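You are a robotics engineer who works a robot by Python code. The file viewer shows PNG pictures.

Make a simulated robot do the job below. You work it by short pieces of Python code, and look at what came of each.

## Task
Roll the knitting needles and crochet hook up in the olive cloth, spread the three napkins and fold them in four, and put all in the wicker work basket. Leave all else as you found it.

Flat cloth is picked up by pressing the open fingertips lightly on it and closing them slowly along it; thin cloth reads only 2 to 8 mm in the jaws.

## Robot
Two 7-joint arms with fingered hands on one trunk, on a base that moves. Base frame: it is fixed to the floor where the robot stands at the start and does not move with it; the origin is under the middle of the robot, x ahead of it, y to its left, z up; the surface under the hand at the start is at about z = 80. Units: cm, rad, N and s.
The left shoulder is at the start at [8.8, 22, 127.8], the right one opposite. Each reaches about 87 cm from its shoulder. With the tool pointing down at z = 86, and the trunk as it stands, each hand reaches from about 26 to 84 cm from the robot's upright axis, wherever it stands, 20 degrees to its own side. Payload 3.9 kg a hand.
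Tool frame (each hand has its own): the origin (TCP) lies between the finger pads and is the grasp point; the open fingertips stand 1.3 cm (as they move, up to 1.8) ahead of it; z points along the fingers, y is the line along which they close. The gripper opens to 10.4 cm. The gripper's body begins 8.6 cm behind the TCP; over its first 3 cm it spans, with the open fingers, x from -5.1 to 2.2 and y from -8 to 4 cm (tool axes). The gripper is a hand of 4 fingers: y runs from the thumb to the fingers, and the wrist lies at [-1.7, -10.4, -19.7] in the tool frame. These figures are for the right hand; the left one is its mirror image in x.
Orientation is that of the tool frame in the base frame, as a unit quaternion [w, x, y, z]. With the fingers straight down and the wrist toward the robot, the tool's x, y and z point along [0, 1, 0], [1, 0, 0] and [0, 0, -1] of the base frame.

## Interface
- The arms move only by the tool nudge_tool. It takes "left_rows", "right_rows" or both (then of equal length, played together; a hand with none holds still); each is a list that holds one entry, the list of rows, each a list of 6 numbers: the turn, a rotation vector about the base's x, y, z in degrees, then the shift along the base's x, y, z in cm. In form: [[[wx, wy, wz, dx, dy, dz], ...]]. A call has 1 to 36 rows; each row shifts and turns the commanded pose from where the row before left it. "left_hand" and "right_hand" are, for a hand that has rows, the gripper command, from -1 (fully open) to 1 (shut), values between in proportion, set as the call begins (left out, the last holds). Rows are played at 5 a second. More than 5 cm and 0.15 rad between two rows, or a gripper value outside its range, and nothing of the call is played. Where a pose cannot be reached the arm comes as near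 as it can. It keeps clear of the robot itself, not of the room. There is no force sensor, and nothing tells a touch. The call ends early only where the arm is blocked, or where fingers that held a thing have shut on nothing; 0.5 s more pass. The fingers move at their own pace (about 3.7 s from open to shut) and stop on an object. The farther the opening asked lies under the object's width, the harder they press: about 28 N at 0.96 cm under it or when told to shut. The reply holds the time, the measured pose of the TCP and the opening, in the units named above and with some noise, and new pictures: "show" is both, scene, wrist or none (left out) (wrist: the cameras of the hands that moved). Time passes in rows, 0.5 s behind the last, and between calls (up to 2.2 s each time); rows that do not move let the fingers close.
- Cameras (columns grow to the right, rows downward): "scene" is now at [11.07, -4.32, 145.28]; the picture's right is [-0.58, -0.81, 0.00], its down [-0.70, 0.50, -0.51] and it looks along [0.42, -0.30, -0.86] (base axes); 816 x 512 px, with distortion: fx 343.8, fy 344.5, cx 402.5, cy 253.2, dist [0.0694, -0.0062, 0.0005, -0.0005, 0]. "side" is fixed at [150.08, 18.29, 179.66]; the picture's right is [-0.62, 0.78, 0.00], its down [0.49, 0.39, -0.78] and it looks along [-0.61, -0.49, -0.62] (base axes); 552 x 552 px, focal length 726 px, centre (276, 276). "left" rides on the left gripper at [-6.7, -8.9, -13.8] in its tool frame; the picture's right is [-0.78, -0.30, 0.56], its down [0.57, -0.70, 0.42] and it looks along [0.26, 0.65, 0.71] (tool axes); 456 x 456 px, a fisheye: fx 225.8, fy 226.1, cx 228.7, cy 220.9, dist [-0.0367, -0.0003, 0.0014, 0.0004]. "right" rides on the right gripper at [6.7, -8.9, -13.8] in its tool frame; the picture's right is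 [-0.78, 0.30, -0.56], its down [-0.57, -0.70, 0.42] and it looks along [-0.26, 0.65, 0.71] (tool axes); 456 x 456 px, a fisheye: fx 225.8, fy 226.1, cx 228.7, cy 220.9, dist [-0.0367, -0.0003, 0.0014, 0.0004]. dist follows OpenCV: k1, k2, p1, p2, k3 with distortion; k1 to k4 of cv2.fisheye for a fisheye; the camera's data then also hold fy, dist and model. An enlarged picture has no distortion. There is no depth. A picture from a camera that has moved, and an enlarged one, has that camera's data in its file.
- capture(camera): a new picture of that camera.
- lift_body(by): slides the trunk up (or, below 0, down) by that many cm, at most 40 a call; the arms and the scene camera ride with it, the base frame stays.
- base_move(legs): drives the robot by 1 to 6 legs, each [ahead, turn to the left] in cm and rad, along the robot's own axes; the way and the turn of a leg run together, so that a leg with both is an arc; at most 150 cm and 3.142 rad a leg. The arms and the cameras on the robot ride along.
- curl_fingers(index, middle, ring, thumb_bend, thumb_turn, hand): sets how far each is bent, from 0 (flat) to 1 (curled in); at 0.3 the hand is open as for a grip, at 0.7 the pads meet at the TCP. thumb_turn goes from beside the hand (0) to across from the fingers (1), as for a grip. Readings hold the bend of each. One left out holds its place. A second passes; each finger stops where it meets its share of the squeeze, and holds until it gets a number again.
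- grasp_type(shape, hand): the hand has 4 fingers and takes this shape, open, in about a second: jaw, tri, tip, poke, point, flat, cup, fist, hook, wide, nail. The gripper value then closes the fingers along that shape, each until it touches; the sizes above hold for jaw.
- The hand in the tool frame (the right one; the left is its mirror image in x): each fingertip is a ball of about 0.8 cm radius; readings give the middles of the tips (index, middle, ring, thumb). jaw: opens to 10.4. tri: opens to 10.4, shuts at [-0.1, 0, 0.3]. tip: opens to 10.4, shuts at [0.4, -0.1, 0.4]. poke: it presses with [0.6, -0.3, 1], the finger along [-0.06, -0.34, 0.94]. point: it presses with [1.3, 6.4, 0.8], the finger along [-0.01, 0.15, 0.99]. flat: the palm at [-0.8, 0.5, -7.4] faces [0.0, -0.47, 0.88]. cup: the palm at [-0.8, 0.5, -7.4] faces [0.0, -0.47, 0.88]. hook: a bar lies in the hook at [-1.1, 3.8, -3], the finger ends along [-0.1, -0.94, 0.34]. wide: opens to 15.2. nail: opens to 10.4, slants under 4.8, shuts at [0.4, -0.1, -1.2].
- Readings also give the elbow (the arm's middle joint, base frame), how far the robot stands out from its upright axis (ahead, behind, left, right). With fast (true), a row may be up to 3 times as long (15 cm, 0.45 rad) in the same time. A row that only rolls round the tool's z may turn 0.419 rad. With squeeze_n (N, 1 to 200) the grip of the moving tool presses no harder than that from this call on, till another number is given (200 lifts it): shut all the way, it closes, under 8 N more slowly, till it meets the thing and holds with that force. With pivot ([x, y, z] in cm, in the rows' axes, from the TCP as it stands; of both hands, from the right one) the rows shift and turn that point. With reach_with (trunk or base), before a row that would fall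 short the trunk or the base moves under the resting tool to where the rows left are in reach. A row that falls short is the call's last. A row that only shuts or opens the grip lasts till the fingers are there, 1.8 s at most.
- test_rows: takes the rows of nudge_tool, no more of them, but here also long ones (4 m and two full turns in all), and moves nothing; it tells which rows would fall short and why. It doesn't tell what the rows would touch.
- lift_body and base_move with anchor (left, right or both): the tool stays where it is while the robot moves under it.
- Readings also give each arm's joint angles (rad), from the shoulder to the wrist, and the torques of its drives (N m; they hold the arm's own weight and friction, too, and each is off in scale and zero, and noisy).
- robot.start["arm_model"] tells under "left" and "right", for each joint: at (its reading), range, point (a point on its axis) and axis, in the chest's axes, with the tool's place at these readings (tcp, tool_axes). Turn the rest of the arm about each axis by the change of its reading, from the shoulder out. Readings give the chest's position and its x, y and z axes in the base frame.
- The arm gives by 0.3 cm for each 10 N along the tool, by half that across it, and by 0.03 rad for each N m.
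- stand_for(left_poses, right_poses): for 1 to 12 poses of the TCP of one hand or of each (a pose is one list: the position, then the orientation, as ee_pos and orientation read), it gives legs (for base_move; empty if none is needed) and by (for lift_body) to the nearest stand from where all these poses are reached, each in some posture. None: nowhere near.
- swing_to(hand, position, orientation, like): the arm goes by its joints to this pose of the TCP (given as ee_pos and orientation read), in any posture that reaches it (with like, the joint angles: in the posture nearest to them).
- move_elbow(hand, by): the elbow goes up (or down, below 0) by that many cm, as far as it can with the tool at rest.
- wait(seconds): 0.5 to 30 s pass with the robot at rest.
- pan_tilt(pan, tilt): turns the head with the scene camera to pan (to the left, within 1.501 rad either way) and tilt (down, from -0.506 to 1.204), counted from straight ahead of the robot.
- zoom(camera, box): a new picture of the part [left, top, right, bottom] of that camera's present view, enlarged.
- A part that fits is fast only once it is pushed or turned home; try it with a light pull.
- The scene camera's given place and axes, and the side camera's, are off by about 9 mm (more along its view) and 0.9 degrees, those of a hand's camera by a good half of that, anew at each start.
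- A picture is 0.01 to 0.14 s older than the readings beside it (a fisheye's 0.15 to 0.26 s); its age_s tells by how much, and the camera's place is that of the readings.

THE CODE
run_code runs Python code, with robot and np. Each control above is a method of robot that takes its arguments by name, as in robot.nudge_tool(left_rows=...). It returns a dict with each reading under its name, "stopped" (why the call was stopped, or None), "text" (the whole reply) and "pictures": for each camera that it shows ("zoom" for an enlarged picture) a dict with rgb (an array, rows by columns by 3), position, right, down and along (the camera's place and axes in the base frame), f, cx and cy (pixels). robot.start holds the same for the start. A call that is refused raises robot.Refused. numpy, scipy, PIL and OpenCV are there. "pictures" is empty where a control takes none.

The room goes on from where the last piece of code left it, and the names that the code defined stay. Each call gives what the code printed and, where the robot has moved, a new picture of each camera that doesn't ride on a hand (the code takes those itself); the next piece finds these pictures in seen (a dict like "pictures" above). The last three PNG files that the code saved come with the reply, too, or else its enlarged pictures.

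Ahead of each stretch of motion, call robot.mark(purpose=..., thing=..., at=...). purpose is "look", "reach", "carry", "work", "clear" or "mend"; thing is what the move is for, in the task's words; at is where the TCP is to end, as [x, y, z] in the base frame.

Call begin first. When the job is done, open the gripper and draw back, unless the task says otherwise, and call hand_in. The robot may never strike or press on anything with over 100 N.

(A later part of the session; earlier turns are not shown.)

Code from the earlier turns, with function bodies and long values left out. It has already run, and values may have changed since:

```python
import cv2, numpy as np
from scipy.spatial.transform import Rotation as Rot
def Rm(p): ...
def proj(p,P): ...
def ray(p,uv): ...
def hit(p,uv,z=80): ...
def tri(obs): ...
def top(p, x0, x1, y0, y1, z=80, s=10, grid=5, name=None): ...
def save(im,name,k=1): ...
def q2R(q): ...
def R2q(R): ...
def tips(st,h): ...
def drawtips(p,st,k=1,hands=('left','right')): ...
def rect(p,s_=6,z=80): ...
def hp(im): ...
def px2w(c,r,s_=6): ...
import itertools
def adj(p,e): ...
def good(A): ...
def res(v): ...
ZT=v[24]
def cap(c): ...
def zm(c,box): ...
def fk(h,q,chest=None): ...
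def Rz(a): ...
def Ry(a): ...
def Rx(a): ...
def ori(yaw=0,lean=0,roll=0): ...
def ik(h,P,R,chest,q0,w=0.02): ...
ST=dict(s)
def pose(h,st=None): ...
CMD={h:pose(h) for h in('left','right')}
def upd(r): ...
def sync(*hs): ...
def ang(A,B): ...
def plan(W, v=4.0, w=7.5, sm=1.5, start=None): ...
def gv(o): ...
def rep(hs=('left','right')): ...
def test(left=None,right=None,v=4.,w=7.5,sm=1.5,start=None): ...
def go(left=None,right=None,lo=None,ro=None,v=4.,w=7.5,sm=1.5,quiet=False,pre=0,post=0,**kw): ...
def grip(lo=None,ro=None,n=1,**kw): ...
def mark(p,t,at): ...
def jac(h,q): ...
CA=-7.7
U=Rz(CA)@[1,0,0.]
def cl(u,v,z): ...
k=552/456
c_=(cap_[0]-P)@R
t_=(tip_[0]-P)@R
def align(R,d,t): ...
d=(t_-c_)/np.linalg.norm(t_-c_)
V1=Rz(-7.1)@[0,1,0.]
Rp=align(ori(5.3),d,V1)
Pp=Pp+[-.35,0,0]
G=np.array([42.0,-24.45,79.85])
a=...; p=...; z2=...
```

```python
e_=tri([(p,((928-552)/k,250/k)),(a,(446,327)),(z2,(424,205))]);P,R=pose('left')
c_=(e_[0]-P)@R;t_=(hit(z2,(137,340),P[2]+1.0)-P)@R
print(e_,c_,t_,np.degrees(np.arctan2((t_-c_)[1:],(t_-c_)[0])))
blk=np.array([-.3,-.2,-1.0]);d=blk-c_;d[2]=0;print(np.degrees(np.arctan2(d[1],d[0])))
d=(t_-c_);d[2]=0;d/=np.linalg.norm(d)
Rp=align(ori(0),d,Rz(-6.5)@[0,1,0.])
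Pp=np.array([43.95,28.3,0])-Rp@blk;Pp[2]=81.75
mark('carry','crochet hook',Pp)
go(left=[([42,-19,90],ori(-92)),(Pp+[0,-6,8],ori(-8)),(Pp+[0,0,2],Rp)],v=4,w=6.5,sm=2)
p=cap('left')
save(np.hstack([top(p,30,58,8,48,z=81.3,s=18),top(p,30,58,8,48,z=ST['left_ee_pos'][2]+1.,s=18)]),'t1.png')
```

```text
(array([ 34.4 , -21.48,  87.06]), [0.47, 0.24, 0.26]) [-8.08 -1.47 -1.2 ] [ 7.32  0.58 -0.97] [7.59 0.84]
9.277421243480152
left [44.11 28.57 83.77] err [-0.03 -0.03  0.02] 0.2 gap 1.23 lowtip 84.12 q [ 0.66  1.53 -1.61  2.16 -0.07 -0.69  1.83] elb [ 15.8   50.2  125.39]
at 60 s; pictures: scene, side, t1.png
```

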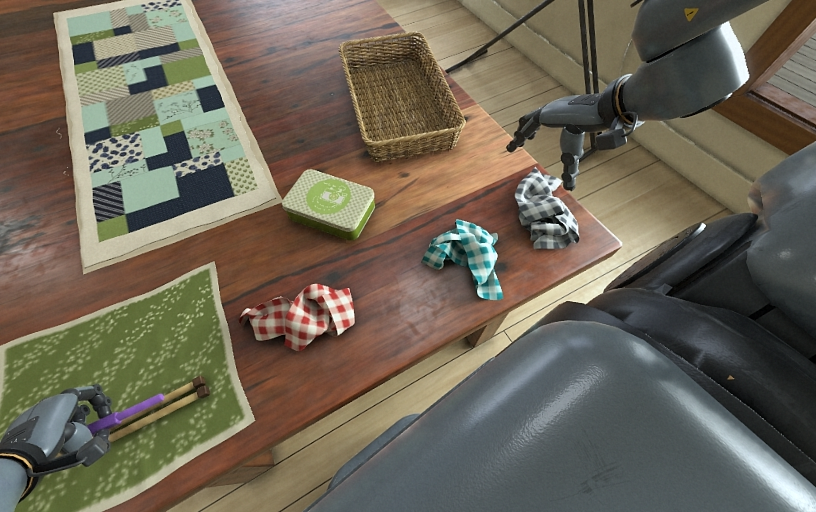

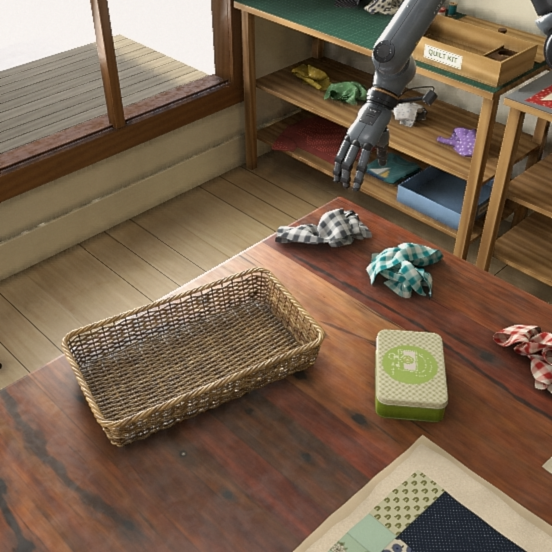

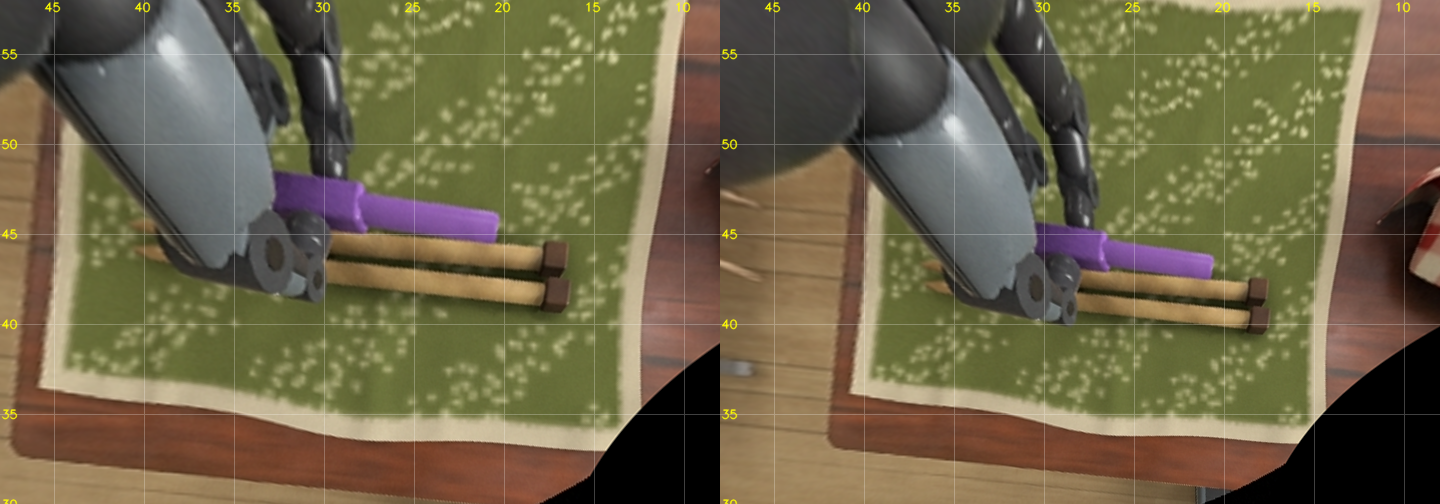

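```python
Pp=Pp+[-.45,0,-.15];Rp=Rz(1.2)@Rp
go(left=[(Pp,Rp)],v=.8)
mark('clear','crochet hook',Pp+[0,0,8])
grip(lo=3.2,n=3)
go(left=[(Pp+[0,0,4],None)],v=1.5,quiet=True)
p=cap('left');top(p,30,58,8,48,z=81.3,s=18,name='t1.png')
save(zm('scene',[0,350,260,512])['rgb'],'z1.png')
```

```text
left [43.75 28.66 81.66] err [0.06 0.06 0.06] 0.2 gap 1.23 lowtip 82.01 q [ 0.61  1.48 -1.6   2.1  -0.12 -0.71  1.87] elb [ 16.    50.01 123.81]
left [43.73 28.65 81.67] err [0.04 0.05 0.07] 0.2 gap 3.18 lowtip 81.96 q [ 0.61  1.48 -1.6   2.1  -0.12 -0.71  1.87] elb [ 16.    50.01 123.81]
at 65 s; pictures: scene, side, t1.png, z1.png
```

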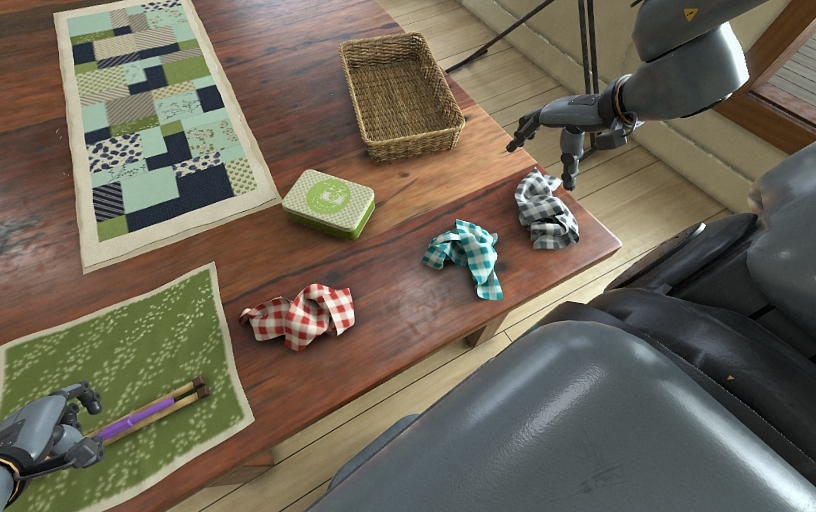

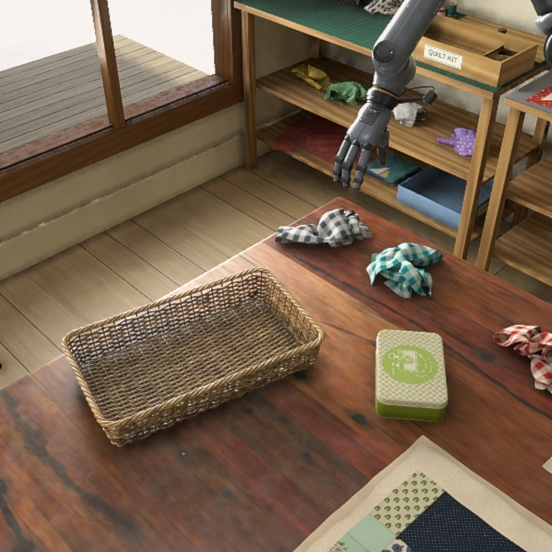

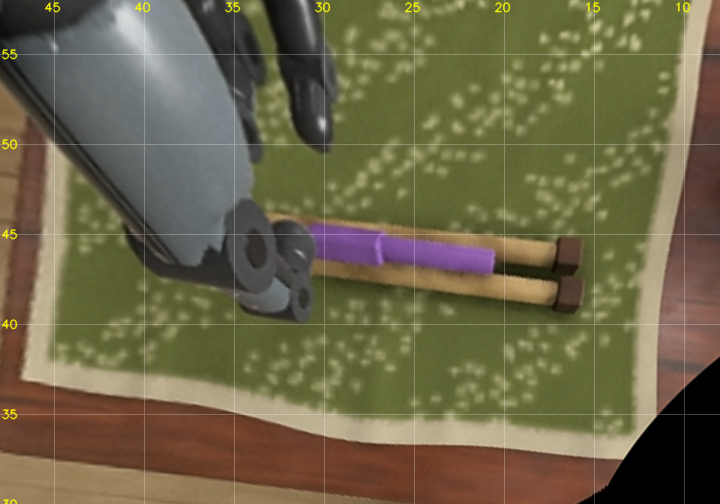

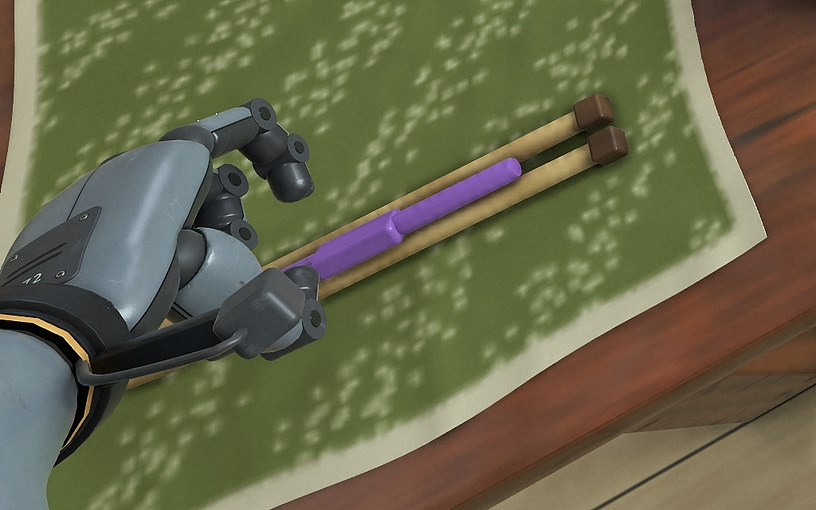

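```python
def rp(h,u,z,lean,vv=9.5,roll=4):
    sg=1 if h=='left' else -1
    return cl(u,sg*vv,z),ori(CA,lean,-sg*roll)
seq=[(1,82,0),(8,89,15),(14,84,30),(10,82,0),(12,86,45),(14,86,90),(15,82,0),(19,86,90),(20,82,0),(24,85,70),(28,83,0),(32,85,60)]
qs={'left':np.array([.61,1.48,-1.6,2.1,-.12,-.71,1.87])}
mir=lambda q:np.array([q[0],q[1],q[2],q[3],q[4],q[5],q[6]])
# find mirrored right posture
ch=(np.array([0,0,126.7]),np.eye(3))
best=[]
rng=np.random.default_rng(0)
for sg in itertools.product([1,-1],repeat=4):
    q=qs['left']*[1,1,sg[0],1,sg[1],sg[2],sg[3]];P,R,pts=fk('right',q,ch);P2,R2,pts2=fk('left',qs['left'],ch)
    best.append((round(np.linalg.norm(P*[1,-1,1]-P2),1),sg))
print(sorted(best)[:2])
sg=sorted(best)[0][1];qs['right']=qs['left']*[1,1,sg[0],1,sg[1],sg[2],sg[3]]
for bx,by,hd,cz in [(2,20,-5,126.7),(6,24,-7,126.7),(6,15,0,126.7)]:
    ch=(np.array([bx,by,cz]),Rz(hd));print('stand',bx,by,hd)
    for h in('left','right'):
        q=qs[h]
        for u,z,l in seq:
            q,e=ik(h,*rp(h,u,z,l),ch,q);pts=fk(h,q,ch)[2]
            print(h[0],u,l,'err %.1f'%e,q,'elb',(pts[3]-ch[0])@ch[1],'wr',(pts[5]-ch[0])@ch[1])
Ls=[list(rp('left',*a)[0])+R2q(rp('left',*a)[1]) for a in seq];Rs=[list(rp('right',*a)[0])+R2q(rp('right',*a)[1]) for a in seq]
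print(robot.stand_for(left_poses=[[float(x) for x in l] for l in Ls[:8]],right_poses=[[float(x) for x in l] for l in Rs[:8]])['text'])
```

```text
-25.21]
l 8 15 err 0.0 [ 0.84  1.54 -1.57  2.42  0.53 -0.87  1.48] elb [17.57 49.74  0.65] wr [ 34.92  24.37 -16.17]
l 14 30 err 0.0 [ 0.96  1.23 -1.53  2.    1.09 -0.95  1.13] elb [24.98 45.72 -3.52] wr [ 46.66  23.82 -20.6 ]
l 10 0 err 0.0 [ 0.4   1.35 -1.38  2.18 -0.11 -0.79  1.72] elb [14.95 49.38 -7.53] wr [ 31.53  24.53 -25.21]
l 12 45 err 0.0 [ 0.71  1.08 -1.09  1.89  1.29 -1.38  0.9 ] elb [23.88 44.65 -9.41] wr [ 50.35  23.65 -19.53]
l 14 90 err 0.3 [ 1.06  0.27 -1.25  0.36  1.65 -1.99  0.29] elb [ 34.34  22.43 -12.82] wr [ 65.16  22.94 -29.99]
l 15 0 err 0.0 [-0.18  0.59 -0.48  2.05  0.11 -1.01  0.65] elb [  4.19  37.23 -24.79] wr [ 36.52  24.3  -25.21]
l 19 90 err 3.5 [ 1.1   0.28 -1.2   0.36  1.58 -1.94  0.3 ] elb [ 35.    22.34 -11.53] wr [ 66.77  22.8  -26.89]
l 20 0 err 0.0 [ 0.    0.64 -0.54  1.91  0.19 -0.99  0.71] elb [  9.68  38.25 -24.16] wr [ 41.52  24.06 -25.21]
l 24 70 err 2.0 [ 1.16  0.29 -1.25  0.36  1.58 -1.68  0.27] elb [ 35.68  22.29 -10.03] wr [ 68.22  22.71 -23.68]
l 28 0 err 0.0 [ 0.32  0.72 -0.71  1.68  0.35 -0.93  0.82] elb [ 18.4   39.27 -20.89] wr [ 49.51  23.69 -24.21]
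l 32 60 err 4.4 [ 1.21  0.31 -1.29  0.36  1.58 -1.46  0.27] elb [36.31 22.16 -8.42] wr [ 69.55  22.46 -20.24]
r 1 0 err 0.0 [ 0.54  0.59 -1.69  2.11 -0.19 -1.57  1.9 ] elb [ 22.55 -34.57 -21.66] wr [ 21.35  -0.12 -25.2 ]
r 8 15 err 0.0 [ 0.67  0.62 -1.31  2.18  0.39 -1.59  1.65] elb [ 26.38 -34.8  -18.46] wr [ 33.74  -0.7  -16.16]
r 14 30 err 0.0 [ 0.72  0.52 -1.18  1.79  0.75 -1.46  1.39] elb [ 28.27 -31.78 -18.34] wr [ 45.47  -1.26 -20.59]
r 10 0 err 0.0 [ 0.56  0.58 -1.48  1.97 -0.07 -1.41  1.74] elb [ 23.42 -34.33 -21.2 ] wr [ 30.34  -0.54 -25.2 ]
r 12 45 err 0.0 [ 0.67  0.41 -0.98  1.69  0.93 -1.68  1.25] elb [ 27.52 -29.15 -20.18] wr [ 49.16  -1.43 -19.52]
r 14 90 err 1.6 [ 1.11 -0.04 -1.01  0.36  1.59 -1.89  0.71] elb [ 33.15 -13.38 -12.33] wr [ 62.6   -3.02 -28.74]
r 15 0 err 0.0 [ 0.48  0.51 -1.29  1.85 -0.06 -1.34  1.55] elb [ 22.06 -32.78 -22.88] wr [ 35.33  -0.78 -25.2 ]
r 19 90 err 4.5 [ 1.15 -0.01 -1.01  0.36  1.59 -1.83  0.71] elb [ 34.   -14.11 -11.16] wr [ 64.45  -4.66 -26.26]
r 20 0 err 0.0 [ 0.55  0.48 -1.23  1.72  0.03 -1.26  1.49] elb [ 23.96 -31.54 -22.17] wr [ 40.33  -1.01 -25.2 ]
r 24 70 err 3.1 [ 1.22  0.   -1.17  0.36  1.58 -1.59  0.66] elb [ 34.57 -13.7   -9.66] wr [ 65.67  -3.79 -23.05]
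r 28 0 err 0.0 [ 0.73  0.44 -1.22  1.5   0.2  -1.14  1.44] elb [ 28.38 -29.55 -19.21] wr [ 48.32  -1.39 -24.2 ]
r 32 60 err 5.4 [ 1.28  0.04 -1.26  0.36  1.58 -1.39  0.65] elb [ 35.26 -14.13  -8.25] wr [ 67.17  -4.79 -20.04]
stand 6 24 -7
l 1 0 err 0.0 [ 0.36  1.4  -1.72  2.37 -0.53 -1.04  2.01] elb [12.88 50.02 -6.88] wr [ 18.17  21.27 -25.21]
l 8 15 err 0.0 [-0.06  1.13 -0.72  2.49  0.37 -1.3   1.15] elb [  7.81  47.59 -14.33] wr [ 30.57  21.12 -16.17]
l 14 30 err 0.0 [ 0.24  0.91 -0.76  2.1   0.73 -1.43  0.97] elb [ 15.46  43.48 -18.19] wr [ 42.31  20.98 -20.6 ]
l 10 0 err 0.0 [-0.26  0.93 -0.78  2.25 -0.17 -0.97  1.18] elb [  2.08  44.17 -18.58] wr [ 27.17  21.16 -25.21]
l 12 45 err 0.0 [ 0.24  0.71 -0.59  2.    0.87 -1.78  0.85] elb [ 16.28  39.61 -21.57] wr [ 46.01  20.93 -19.53]
l 14 90 err 0.0 [ 0.86  0.54 -1.09  1.01  1.67 -1.99  0.68] elb [ 31.23  31.51 -14.85] wr [ 61.1   20.75 -30.26]
l 15 0 err 0.0 [-0.13  0.86 -0.75  2.15 -0.04 -0.99  1.09] elb [  5.52  42.89 -20.48] wr [ 32.17  21.1  -25.21]
l 19 90 err 0.7 [ 1.06  0.23 -1.15  0.36  1.59 -1.99  0.36] elb [ 34.37  21.43 -12.76] wr [ 65.39  20.75 -29.56]
l 20 0 err 0.0 [-0.09  0.61 -0.6   2.02  0.04 -1.04  0.82] elb [  6.59  37.63 -24.7 ] wr [ 37.17  21.04 -25.21]
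l 24 70 err 0.0 [ 0.9   0.22 -0.47  0.63  0.82 -1.93  0.37] elb [ 32.66  23.18 -15.52] wr [ 66.35  20.69 -25.22]
l 28 0 err 0.0 [ 0.07  0.33 -0.41  1.79  0.08 -1.1   0.54] elb [ 11.86  30.51 -27.48] wr [ 45.17  20.94 -24.21]
l 32 60 err 1.7 [ 1.19  0.27 -1.26  0.36  1.58 -1.54  0.32] elb [36.04 21.37 -9.14] wr [ 68.97  20.7  -21.8 ]
r 1 0 err 0.0 [ 0.45  0.71 -1.73  2.21 -0.32 -1.54  1.89] elb [ 19.58 -38.13 -21.13] wr [ 17.86  -3.83 -25.2 ]
r 8 15 err 0.0 [ 0.6   0.75 -1.35  2.33  0.33 -1.58  1.65] elb [ 24.07 -38.31 -17.85] wr [ 30.26  -3.98 -16.16]
r 14 30 err 0.0 [ 0.66  0.65 -1.21  1.96  0.72 -1.45  1.41] elb [ 26.41 -35.47 -17.96] wr [ 42.    -4.13 -20.59]
r 10 0 err 0.0 [ 0.48  0.71 -1.51  2.1  -0.16 -1.39  1.73] elb [ 20.82 -37.78 -20.67] wr [ 26.86  -3.94 -25.2 ]
r 12 45 err 0.0 [ 0.6   0.53 -1.    1.88  0.94 -1.68  1.27] elb [ 25.58 -33.02 -20.23] wr [ 45.7   -4.17 -19.52]
r 14 90 err 0.0 [ 0.92  0.11 -0.92  0.74  1.49 -1.99  0.84] elb [ 31.99 -19.15 -16.27] wr [ 60.8   -4.35 -30.25]
r 15 0 err 0.0 [ 0.35  0.61 -1.27  1.99 -0.14 -1.32  1.5 ] elb [ 18.19 -35.82 -23.34] wr [ 31.85  -4.   -25.2 ]
r 19 90 err 2.1 [ 1.12 -0.   -1.04  0.36  1.59 -1.9   0.65] elb [ 33.62 -14.46 -12.11] wr [ 63.65  -5.42 -28.27]
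r 20 0 err 0.0 [ 0.41  0.56 -1.19  1.87 -0.05 -1.26  1.43] elb [ 20.19 -34.46 -23.12] wr [ 36.85  -4.06 -25.2 ]
r 24 70 err 0.7 [ 1.19  0.01 -1.18  0.36  1.58 -1.67  0.6 ] elb [ 34.35 -14.12 -10.43] wr [ 65.22  -4.71 -24.69]
r 28 0 err 0.0 [ 0.58  0.52 -1.15  1.67  0.12 -1.17  1.37] elb [ 24.99 -32.57 -20.95] wr [ 44.85  -4.16 -24.2 ]
r 32 60 err 3.0 [ 1.26  0.05 -1.25  0.36  1.58 -1.47  0.59] elb [ 35.18 -14.52  -8.77] wr [ 67.    -5.64 -21.14]
stand 6 15 0
l 1 0 err 0.0 [ 0.38  1.6  -1.67  2.3  -0.61 -0.71  2.05] elb [11.45 51.07 -1.4 ] wr [ 20.63  27.9  -25.21]
l 8 15 err 0.0 [ 0.82  1.63 -1.62  2.47  0.49 -0.78  1.4 ] elb [15.47 50.3   2.34] wr [ 32.92  26.24 -16.17]
l 14 30 err 0.0 [ 0.98  1.29 -1.58  2.08  1.07 -0.91  1.07] elb [23.89 46.62 -2.38] wr [ 44.55  24.66 -20.6 ]
l 10 0 err 0.0 [ 0.34  1.43 -1.37  2.2  -0.2  -0.68  1.71] elb [13.13 50.23 -5.76] wr [ 29.55  26.69 -25.21]
l 12 45 err 0.0 [ 0.69  1.15 -1.11  1.97  1.29 -1.35  0.85] elb [22.72 45.83 -8.37] wr [ 48.22  24.17 -19.53]
l 14 90 err 0.0 [ 0.97  0.49 -1.25  0.81  1.67 -1.99  0.44] elb [ 33.1   29.2  -13.19] wr [ 63.17  22.15 -30.26]
l 15 0 err 0.0 [-0.23  0.73 -0.5   2.11  0.18 -0.93  0.64] elb [  2.9   40.47 -22.35] wr [ 34.5   26.03 -25.21]
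l 19 90 err 2.0 [ 1.09  0.26 -1.26  0.36  1.58 -1.97  0.23] elb [ 34.68  21.77 -12.17] wr [ 66.08  21.52 -28.27]
l 20 0 err 0.0 [-0.1   0.6  -0.46  1.98  0.23 -0.99  0.53] elb [  6.73  37.46 -24.8 ] wr [ 39.45  25.36 -25.21]
l 24 70 err 0.5 [ 1.15  0.27 -1.28  0.36  1.58 -1.72  0.2 ] elb [ 35.46  21.73 -10.55] wr [ 67.74  21.46 -24.8 ]
l 28 0 err 0.0 [ 0.23  0.71 -0.64  1.77  0.37 -0.94  0.68] elb [ 15.96  39.42 -21.85] wr [ 47.38  24.28 -24.21]
l 32 60 err 3.0 [ 1.21  0.28 -1.31  0.36  1.58 -1.51  0.2 ] elb [36.17 21.45 -8.78] wr [ 69.26  20.88 -21.03]
r 1 0 err 0.0 [ 0.44  0.45 -1.71  2.06 -0.27 -1.71  1.95] elb [ 19.93 -31.48 -24.58] wr [ 17.26   3.02 -25.2 ]
r 8 15 err 0.0 [ 0.52  0.5  -1.31  2.2   0.23 -1.75  1.69] elb [ 22.94 -32.28 -22.55] wr [ 29.55   1.36 -16.16]
r 14 30 err 0.0 [ 0.55  0.45 -1.11  1.89  0.58 -1.59  1.47] elb [ 24.44 -30.96 -22.07] wr [ 41.19  -0.21 -20.59]
r 10 0 err 0.0 [ 0.46  0.49 -1.49  1.98 -0.17 -1.55  1.79] elb [ 20.91 -32.41 -23.71] wr [ 26.17   1.82 -25.2 ]
r 12 45 err 0.0 [ 0.51  0.35 -0.93  1.82  0.78 -1.76  1.36] elb [ 23.71 -28.5  -23.37] wr [ 44.85  -0.71 -19.52]
r 14 90 err 0.0 [ 0.84  0.03 -0.72  0.78  1.33 -1.99  0.97] elb [ 30.44 -17.88 -17.97] wr [ 59.81  -2.73 -30.25]
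r 15 0 err 0.0 [ 0.4   0.46 -1.32  1.89 -0.16 -1.47  1.63] elb [ 19.85 -31.63 -24.56] wr [ 31.13   1.15 -25.2 ]
r 19 90 err 1.7 [ 1.1  -0.03 -0.96  0.36  1.59 -1.86  0.77] elb [ 33.34 -13.95 -12.33] wr [ 63.03  -4.28 -28.73]
r 20 0 err 0.0 [ 0.53  0.48 -1.31  1.81 -0.03 -1.39  1.64] elb [ 23.27 -31.7  -22.58] wr [ 36.08   0.48 -25.2 ]
r 24 70 err 0.3 [ 1.19 -0.01 -1.13  0.36  1.58 -1.64  0.72] elb [ 34.12 -13.6  -10.59] wr [ 64.7   -3.55 -25.02]
r 28 0 err 0.0 [ 0.67  0.47 -1.25  1.64  0.12 -1.27  1.57] elb [ 26.94 -30.67 -20.15] wr [ 44.01  -0.6  -24.2 ]
r 32 60 err 2.4 [ 1.25  0.03 -1.22  0.36  1.58 -1.46  0.71] elb [ 35.03 -14.26  -8.95] wr [ 66.68  -5.06 -21.53]
legs: None
by: None
at 65 s; pictures: scene, side
```

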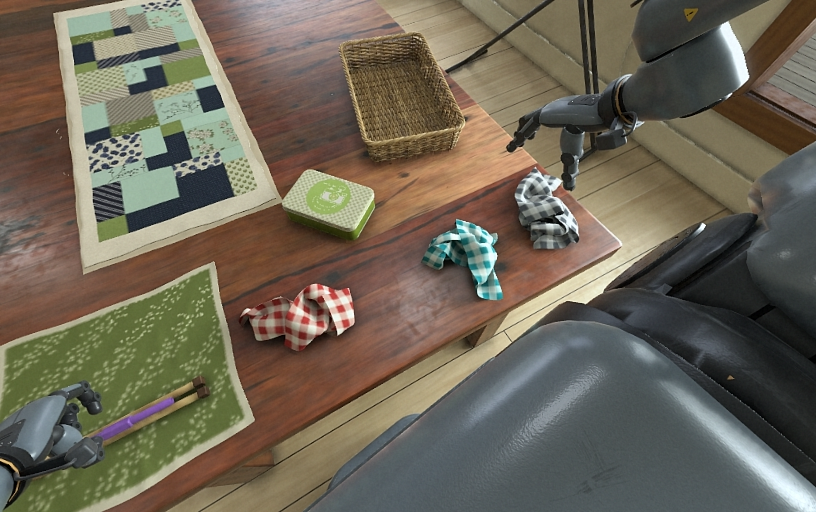

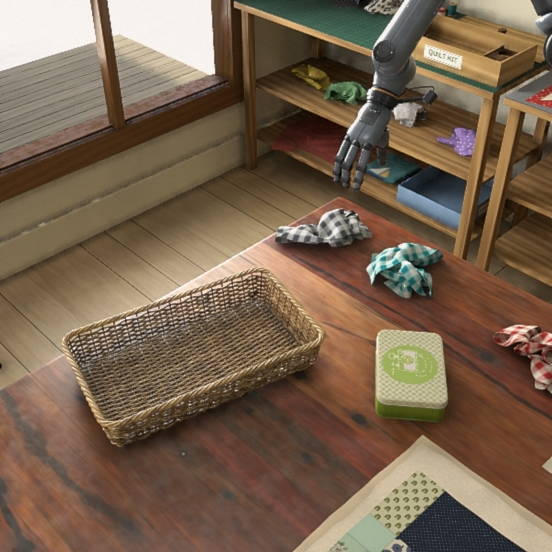

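```python
B=np.array([0.5,27.,0]);HD=-7.5
def rel(P): return Rz(-HD)@(P-B)
pl,pr=rel(cl(2,9.5,95)),rel(cl(2,-9.5,95));print(pl,pr)
mark('reach','olive cloth',cl(2,9.5,95))
go(left=[(CMD['left'][0]+[-1,-1,4],None),(pl,ori(0,0,-4))],right=[(CMD['right'][0]+[1,8,0],None),(pr,ori(0,0,4))],ro=3.4,v=4.5,sm=2)
upd(robot.grasp_type(shape='jaw',hand='left'))
r=upd(robot.base_move(legs=[[0,1.56],[27.3,0],[0,-1.69]]));sync()
print(r['stopped'],ST['robot x, y, heading'],ST['chest position'],ST['chest axes'],ST['stands out']);rep()
r=upd(robot.pan_tilt(pan=0.1,tilt=1.1))
S=cap('scene');pL=cap('left');pR=cap('right')
save(np.hstack([top(q,25,75,0,52,z=80.4,s=10) for q in (S,pL,pR)]),'t1.png')
```

```text
[35.26 16.09 95.  ] [35.19 -2.91 95.  ]
left [40.15 23.73 91.49] err [ 4.89  7.64 -3.51] 2.9 gap 3.18 lowtip 91.81 q [-0.43  0.22 -0.26  2.43 -0.02 -1.33  0.27] elb [-3.2  27.41 99.9 ]
right [ 35.76 -30.01  98.97] err [  0.57 -27.1    3.97] 2.6 gap 3.39 lowtip 97.73 q [ 0.22  2.3  -0.64  2.51 -2.28  0.4  -1.73] elb [  7.5  -44.89 145.11]
None [-0.27, 27.36, -0.142] [0.06, 27.64, 126.67] [[0.9906, -0.1368, -0.0002], [0.1368, 0.9906, -0.0003], [0.0002, 0.0003, 1.0]] [47.0, 24.0, 33.0, 53.0]
left [43.06 45.55 91.44] err [0. 0. 0.] 0.0 gap 10.17 lowtip 90.25 q [-0.43  0.22 -0.26  2.43 -0.02 -1.33  0.27] elb [ 0.6  55.1  99.78]
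right [31.33 -7.07 98.92] err [0. 0. 0.] 0.0 gap 3.45 lowtip 97.68 q [ 0.21  2.31 -0.62  2.51 -2.28  0.4  -1.72] elb [  1.41 -17.78 145.19]
at 81 s; pictures: scene, side, t1.png
```

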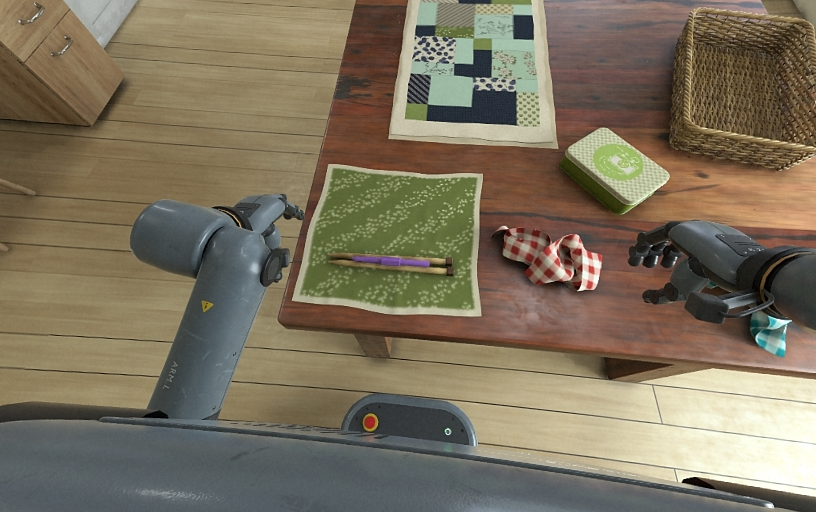

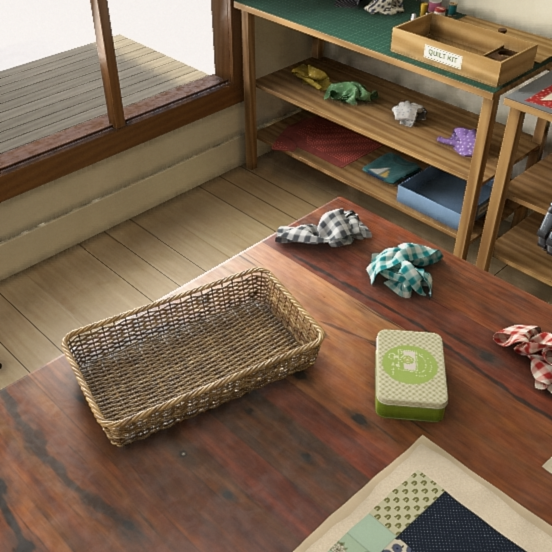

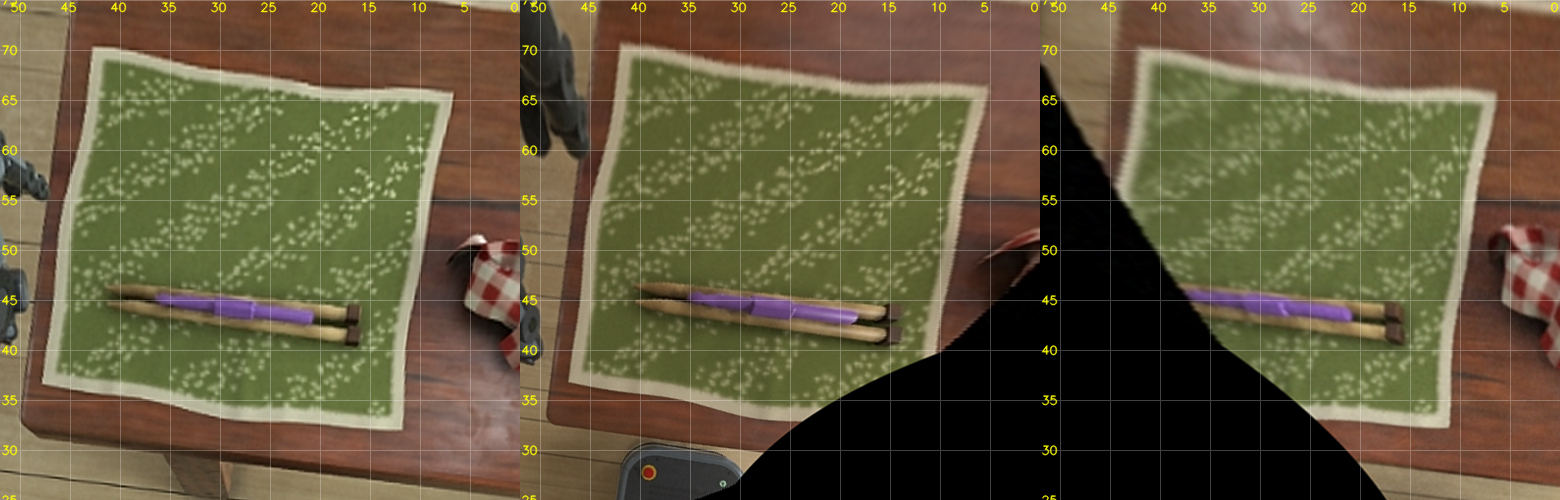

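```python
def chest(): return np.array(ST['chest position']),np.array(ST['chest axes']).T
ch=chest()
seq=[(2,88,0),(2,81.7,0),(7,88,15),(14,84,30),(10,82,0),(8,86,45),(7,86,90)]
Q={}
for h in('left','right'):
    q=qs[h]
    for i,(u,z,l) in enumerate(seq):
        q,e=ik(h,*rp(h,u,z,l),ch,q);pts=fk(h,q,ch)[2];Q[h,i]=q
        print(h[0],u,z,l,'err %.1f'%e,q,'elb',(pts[3]-ch[0])@ch[1],'wr',(pts[5]-ch[0])@ch[1])
test(left=[rp('left',2,86,0),rp('left',2,81.7,0),rp('left',7,88,15),rp('left',14,84,30)])
test(right=[rp('right',2,86,0),rp('right',2,81.7,0),rp('right',7,88,15),rp('right',14,84,30)])
```

```text
l 2 88 0 err 0.0 [ 0.59  1.39 -1.64  2.49 -0.17 -1.11  1.86] elb [16.89 49.37 -5.21] wr [ 25.27  18.75 -19.15]
l 2 81.7 0 err 0.0 [ 0.53  1.26 -1.67  2.28 -0.27 -1.05  1.93] elb [17.35 48.16 -9.  ] wr [ 25.27  18.75 -25.45]
l 7 88 15 err 0.0 [ 0.84  1.33 -1.54  2.37  0.51 -1.04  1.6 ] elb [21.5  47.78 -3.55] wr [ 35.67  18.77 -17.11]
l 14 84 30 err 0.0 [ 0.95  1.07 -1.46  1.93  1.07 -1.05  1.23] elb [27.4  43.14 -6.18] wr [ 48.41  18.79 -20.54]
l 10 82 0 err 0.0 [ 0.51  1.17 -1.43  2.14 -0.04 -0.97  1.72] elb [ 18.6   46.87 -10.96] wr [ 33.27  18.76 -25.15]
l 8 86 45 err 0.0 [ 0.72  1.03 -1.13  1.97  1.24 -1.39  1.09] elb [ 24.71  43.56 -10.43] wr [ 48.11  18.79 -19.48]
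l 7 86 90 err 0.0 [ 0.84  0.54 -1.08  1.08  1.68 -1.97  0.76] elb [ 30.9   31.6  -15.28] wr [ 60.2   18.81 -30.2 ]
r 2 88 0 err 0.0 [ 0.69  0.88 -1.64  2.36 -0.04 -1.48  1.85] elb [ 24.64 -40.79 -14.7 ] wr [ 25.31  -6.35 -19.15]
r 2 81.7 0 err 0.0 [ 0.64  0.82 -1.7   2.17 -0.14 -1.37  1.91] elb [ 23.75 -39.86 -16.64] wr [ 25.31  -6.35 -25.45]
r 7 88 15 err 0.0 [ 0.82  0.88 -1.44  2.24  0.5  -1.36  1.67] elb [ 27.56 -40.   -12.03] wr [ 35.71  -6.34 -17.11]
r 14 84 30 err 0.0 [ 0.89  0.71 -1.32  1.8   0.94 -1.28  1.34] elb [ 30.55 -35.56 -12.68] wr [ 48.45  -6.31 -20.54]
r 10 82 0 err 0.0 [ 0.63  0.78 -1.5   2.03  0.   -1.25  1.73] elb [ 24.29 -38.92 -17.08] wr [ 33.3   -6.34 -25.15]
r 8 86 45 err 0.0 [ 0.73  0.65 -1.1   1.84  1.09 -1.55  1.25] elb [ 28.15 -35.13 -16.34] wr [ 48.15  -6.31 -19.47]
r 7 86 90 err 0.0 [ 0.89  0.21 -0.97  0.88  1.55 -1.99  0.87] elb [ 31.8  -22.24 -16.76] wr [ 60.25  -6.29 -30.19]
10 every row is in reach
left fingertips at the last pose, as now bent (base frame): [[54.2, 34.8, 80.9], [54.4, 37.1, 80.7], [54.9, 39.5, 80.8], [44.1, 37.4, 87.0]]
15 right hand would fall short: row 1, 2 (row 1: joint 4 at its end (1 is at the shoulder); short by 0.8 cm and 0.0 rad; another posture of the arm reaches the last pose; with reach_with the robot looks for a place from which the rows are in reach)
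right fingertips at the last pose, as now bent (base frame): [[49.0, 18.5, 82.5], [48.6, 16.6, 82.4], [48.4, 14.5, 82.5], [44.5, 18.2, 85.1]]
at 81 s; pictures: scene, side
```

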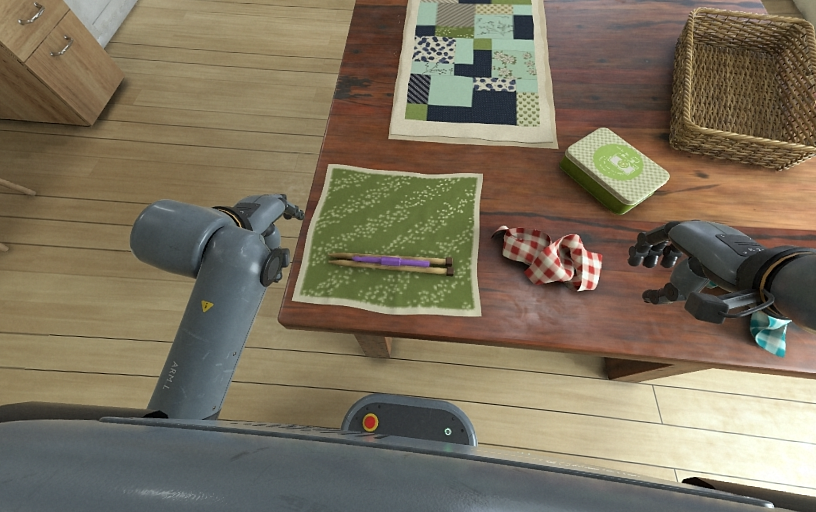

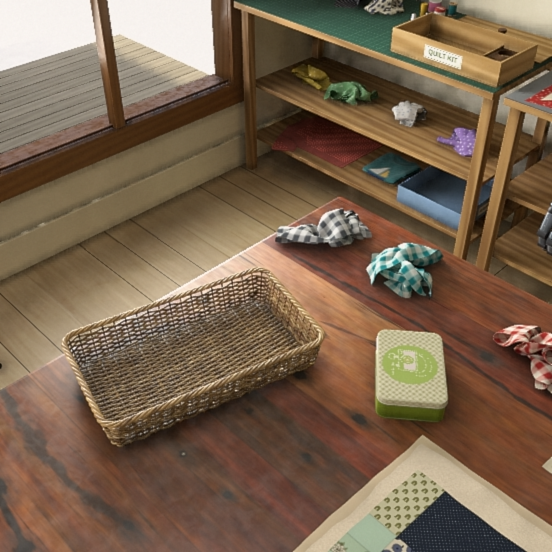

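```python
Pt,Rt=cl(6,-11,93),ori(CA,0,4)
qt,e=ik('right',Pt,Rt,ch,Q['right',0]);print(qt,e)
q0=np.array(ST['right_joint angles'])
for t in np.linspace(0,1,9):
    P,R,pts=fk('right',q0+(qt-q0)*t,ch);print(P,R[:,2],'wr',pts[5],'elb',pts[3])
```

```text
[ 0.78  0.98 -1.5   2.44  0.15 -1.46  1.77] 1.1190515176295437e-05
[31.45 -7.19 98.95] [ 0.01  0.02 -1.  ] wr [ 20.75  -7.9  118.53] elb [  1.09 -17.94 144.84]
[ 33.46   5.12 101.98] [ 0.13  0.71 -0.69] wr [ 21.25  -5.16 117.6 ] elb [  1.44 -20.71 140.82]
[ 37.43  11.76 109.23] [ 0.41  0.91 -0.06] wr [ 22.23  -2.49 117.27] elb [  2.53 -22.76 136.56]
[ 42.05  12.31 115.11] [0.73 0.56 0.38] wr [ 23.55  -0.01 117.21] elb [  4.33 -24.03 132.25]
[ 46.01  10.03 116.09] [0.94 0.02 0.33] wr [ 25.06   2.37 117.06] elb [  6.75 -24.46 128.07]
[ 48.15   8.69 112.17] [ 0.94 -0.31 -0.12] wr [ 26.58   4.92 116.56] elb [  9.66 -24.03 124.19]
[ 47.69  10.08 105.59] [ 0.71 -0.32 -0.63] wr [ 27.83   7.95 115.58] elb [ 12.91 -22.75 120.74]
[44.43 13.61 98.74] [ 0.35 -0.13 -0.93] wr [ 28.44  11.62 114.19] elb [ 16.33 -20.66 117.82]
[38.77 17.5  93.  ] [ 0.01  0.07 -1.  ] wr [ 28.01  15.86 112.5 ] elb [ 19.73 -17.83 115.5 ]
at 81 s; pictures: none, as the robot has not moved
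```

```python
def swing(h,P,R,q):
    r=upd(robot.swing_to(hand=h,position=[float(x) for x in P],orientation=[float(x) for x in R2q(R)],like=[float(x) for x in q]));sync(h);rep([h]);return r
_go=go
def go(left=None,right=None,check=True,**kw):
    W={h:x for h,x in(('left',left),('right',right)) if x}
    if check:
        rows,_=plan(W,kw.get('v',4.),kw.get('w',7.5),kw.get('sm',1.5))
        t=robot.test_rows(**{h+'_rows':[rows[h][:36]] for h in rows})['text']
        if 'fall short' in t: print(t[:700]);raise RuntimeError('would fall short')
    r=_go(left,right,**kw)
    for h in W:
        if np.linalg.norm(pose(h)[0]-CMD[h][0])>1.2 or ang(pose(h)[1],CMD[h][1])>5:
            print('OFF',r['text'][:300]);rep([h]);raise RuntimeError('off')
    return r
mark('reach','olive cloth',cl(1,-9.5,81.7))
swing('right',Pt,Rt,qt)
go(left=[rp('left',1.2,85,0)],right=[rp('right',1.2,85,0)],lo=2.9,ro=2.9,v=1.2,post=4)
print(ST['left_fingertips'],ST['right_fingertips'])
S=cap('scene');pL=cap('left');pR=cap('right')
save(np.hstack([top(q,25,55,5,52,z=80.4,s=14) for q in (pL,pR)]),'t1.png')
```

```text
right [38.79 17.51 92.96] err [0. 0. 0.] 0.0 gap 3.45 lowtip 91.66 q [ 0.73  0.96 -1.46  2.43  0.14 -1.47  1.74] elb [ 19.11 -17.7  114.51]
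left [36.71 38.47 85.06] err [-0.05  0.02  0.06] 0.3 gap 3.12 lowtip 83.78 q [-0.65  0.22 -0.54  2.35 -0.29 -1.05  0.44] elb [ -5.9   54.5  102.61]
right [34.21 19.64 85.  ] err [-0.01  0.02  0.  ] 0.3 gap 2.94 lowtip 83.65 q [ 0.61  0.85 -1.64  2.28 -0.13 -1.44  1.84] elb [ 17.2  -15.69 110.02]
[[-0.93, 2.24, 0.42], [1.06, 2.28, 0.42], [3.14, 2.28, 0.0], [0.04, -2.42, 0.29]] [[0.86, 2.17, 0.36], [-1.14, 2.19, 0.47], [-3.11, 2.3, -0.01], [0.02, -2.37, 0.37]]
at 89 s; pictures: scene, side, t1.png
```

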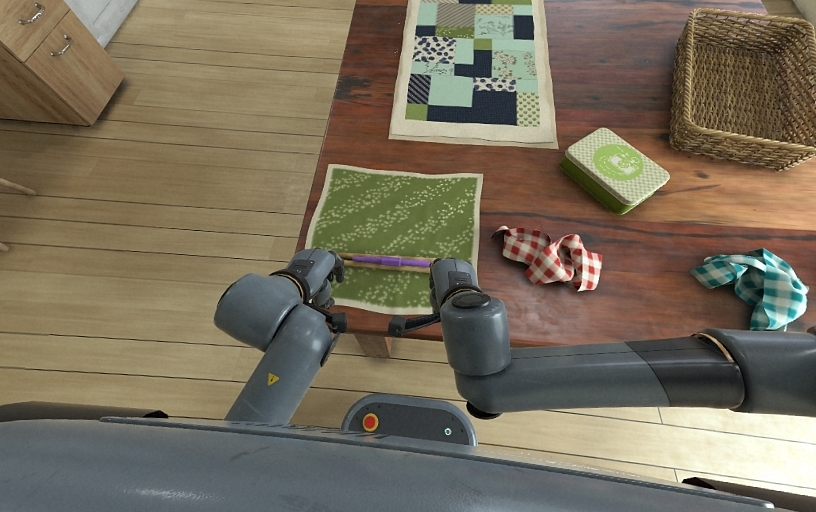

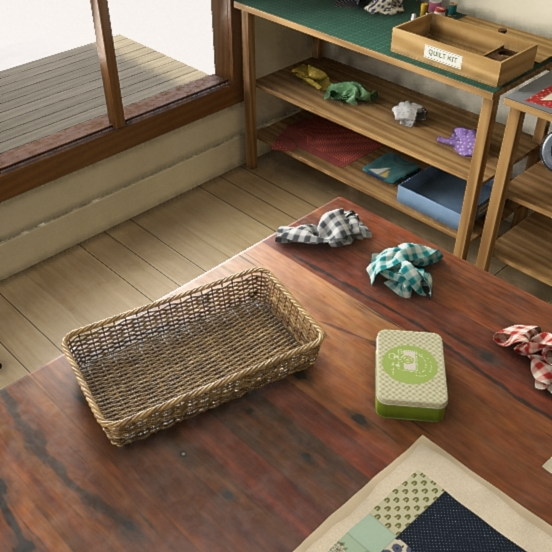

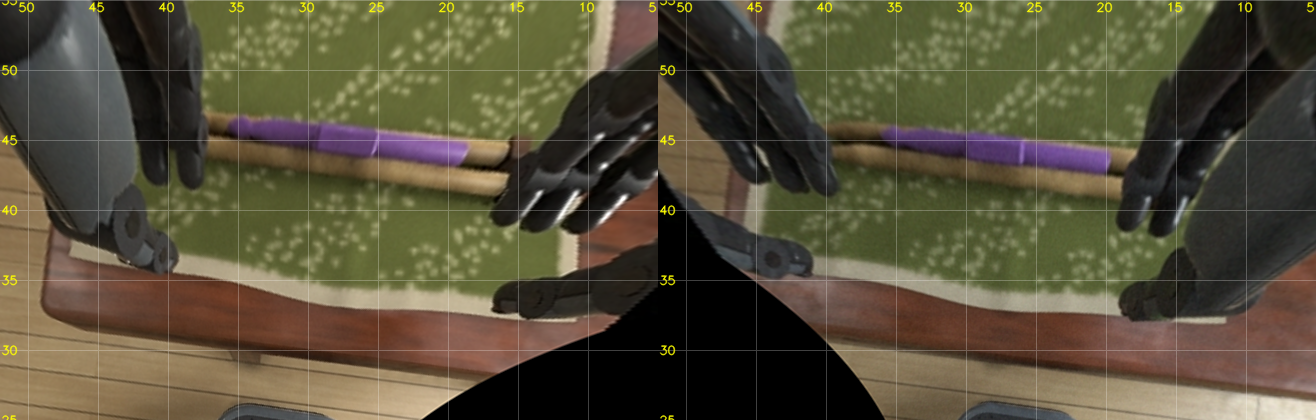

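```python
def tq(h): return np.array(ST[h+'_joint torques'])
def force(h,t0):
    J=jac(h,ST[h+'_joint angles'])[:3];w=np.array([1,1,1,1.5,3,3,3.])
    return -np.linalg.lstsq(J.T*w[:,None],(tq(h)-t0)*w,rcond=None)[0]
T0={h:tq(h) for h in('left','right')}
go(left=[rp('left',1.2,82.5,0),rp('left',1.2,81.7,0)],right=[rp('right',1.2,82.5,0),rp('right',1.2,81.7,0)],v=[1.5,.4])
for h in T0: print(h,force(h,T0[h]),ST[h+'_fingertips'])
def hands(name='h.png',k=1.5,box=None):
    global pL,pR
    pL=cap('left');pR=cap('right');ims=[q['rgb'] for q in(pL,pR)]
    if box: ims=[ims[0][box[1]:box[3],box[0]:box[2]],ims[1][box[1]:box[3],456-box[2]:456-box[0]]]
    save(np.hstack(ims),name,k)
hands(k=2.4,box=[130,110,430,400])
```

```text
left [36.73 38.49 81.72] err [-0.03  0.04  0.02] 0.3 gap 3.12 lowtip 80.44 q [-0.65  0.22 -0.53  2.24 -0.3  -0.95  0.46] elb [ -6.    54.31 102.61]
right [34.2  19.62 81.73] err [-0.02 -0.    0.03] 0.2 gap 2.94 lowtip 80.38 q [ 0.57  0.82 -1.66  2.18 -0.17 -1.38  1.86] elb [ 16.6  -15.11 108.91]
left [ 0.54 -0.2  -0.38] [[-0.93, 2.24, 0.42], [1.06, 2.28, 0.42], [3.14, 2.28, 0.0], [0.04, -2.42, 0.29]]
right [ 1.19 -0.47 -0.94] [[0.86, 2.17, 0.36], [-1.14, 2.19, 0.47], [-3.11, 2.3, -0.01], [0.02, -2.37, 0.37]]
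at 91 s; pictures: scene, side, h.png
```

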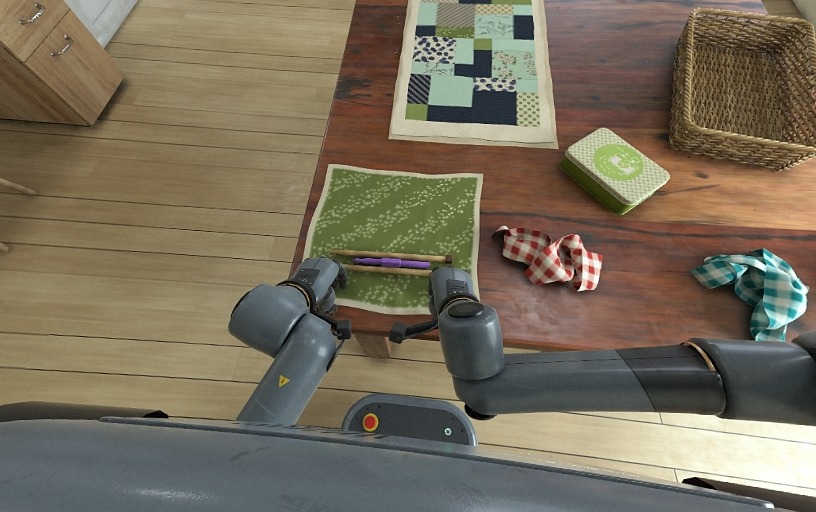

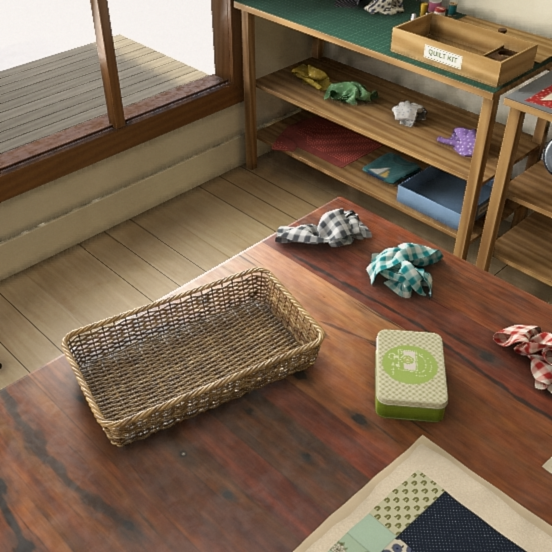

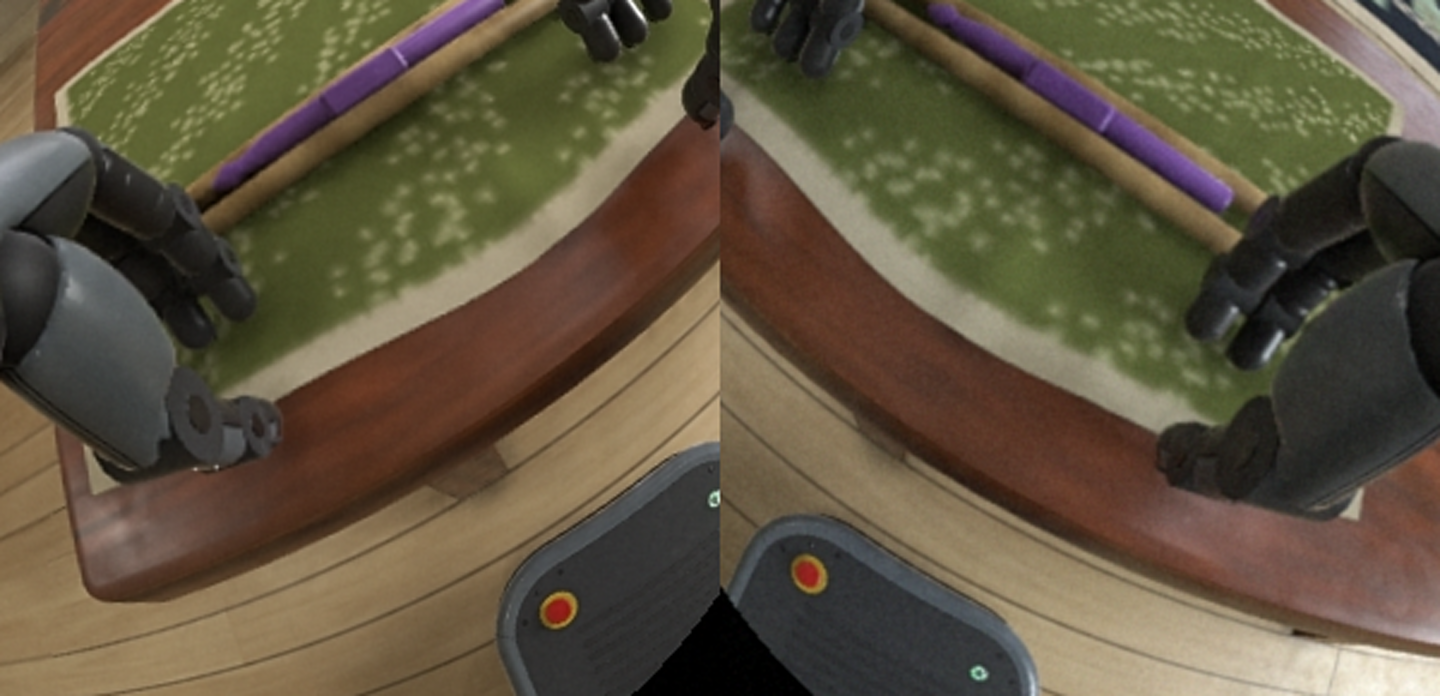

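```python
T0={h:tq(h) for h in('left','right')}
go(left=[rp('left',1.2,81.3,0)],right=[rp('right',1.2,81.3,0)],v=.3,sm=.5)
for h in T0: print(h,force(h,T0[h]),ST[h+'_fingertips'])
```

```text
left [36.72 38.51 81.36] err [-0.04  0.06  0.06] 0.2 gap 3.12 lowtip 80.08 q [-0.65  0.21 -0.53  2.24 -0.3  -0.95  0.46] elb [ -6.    54.31 102.61]
right [34.18 19.63 81.34] err [-0.04  0.01  0.04] 0.2 gap 2.94 lowtip 79.99 q [ 0.58  0.81 -1.68  2.17 -0.17 -1.37  1.88] elb [ 16.79 -15.11 109.01]
left [ 1.13  0.03 -0.55] [[-0.93, 2.24, 0.42], [1.06, 2.28, 0.42], [3.14, 2.28, 0.0], [0.04, -2.42, 0.29]]
right [-2.28 -0.19  3.  ] [[0.86, 2.17, 0.36], [-1.14, 2.19, 0.47], [-3.11, 2.3, -0.01], [0.02, -2.37, 0.37]]
at 91 s; pictures: scene, side
```

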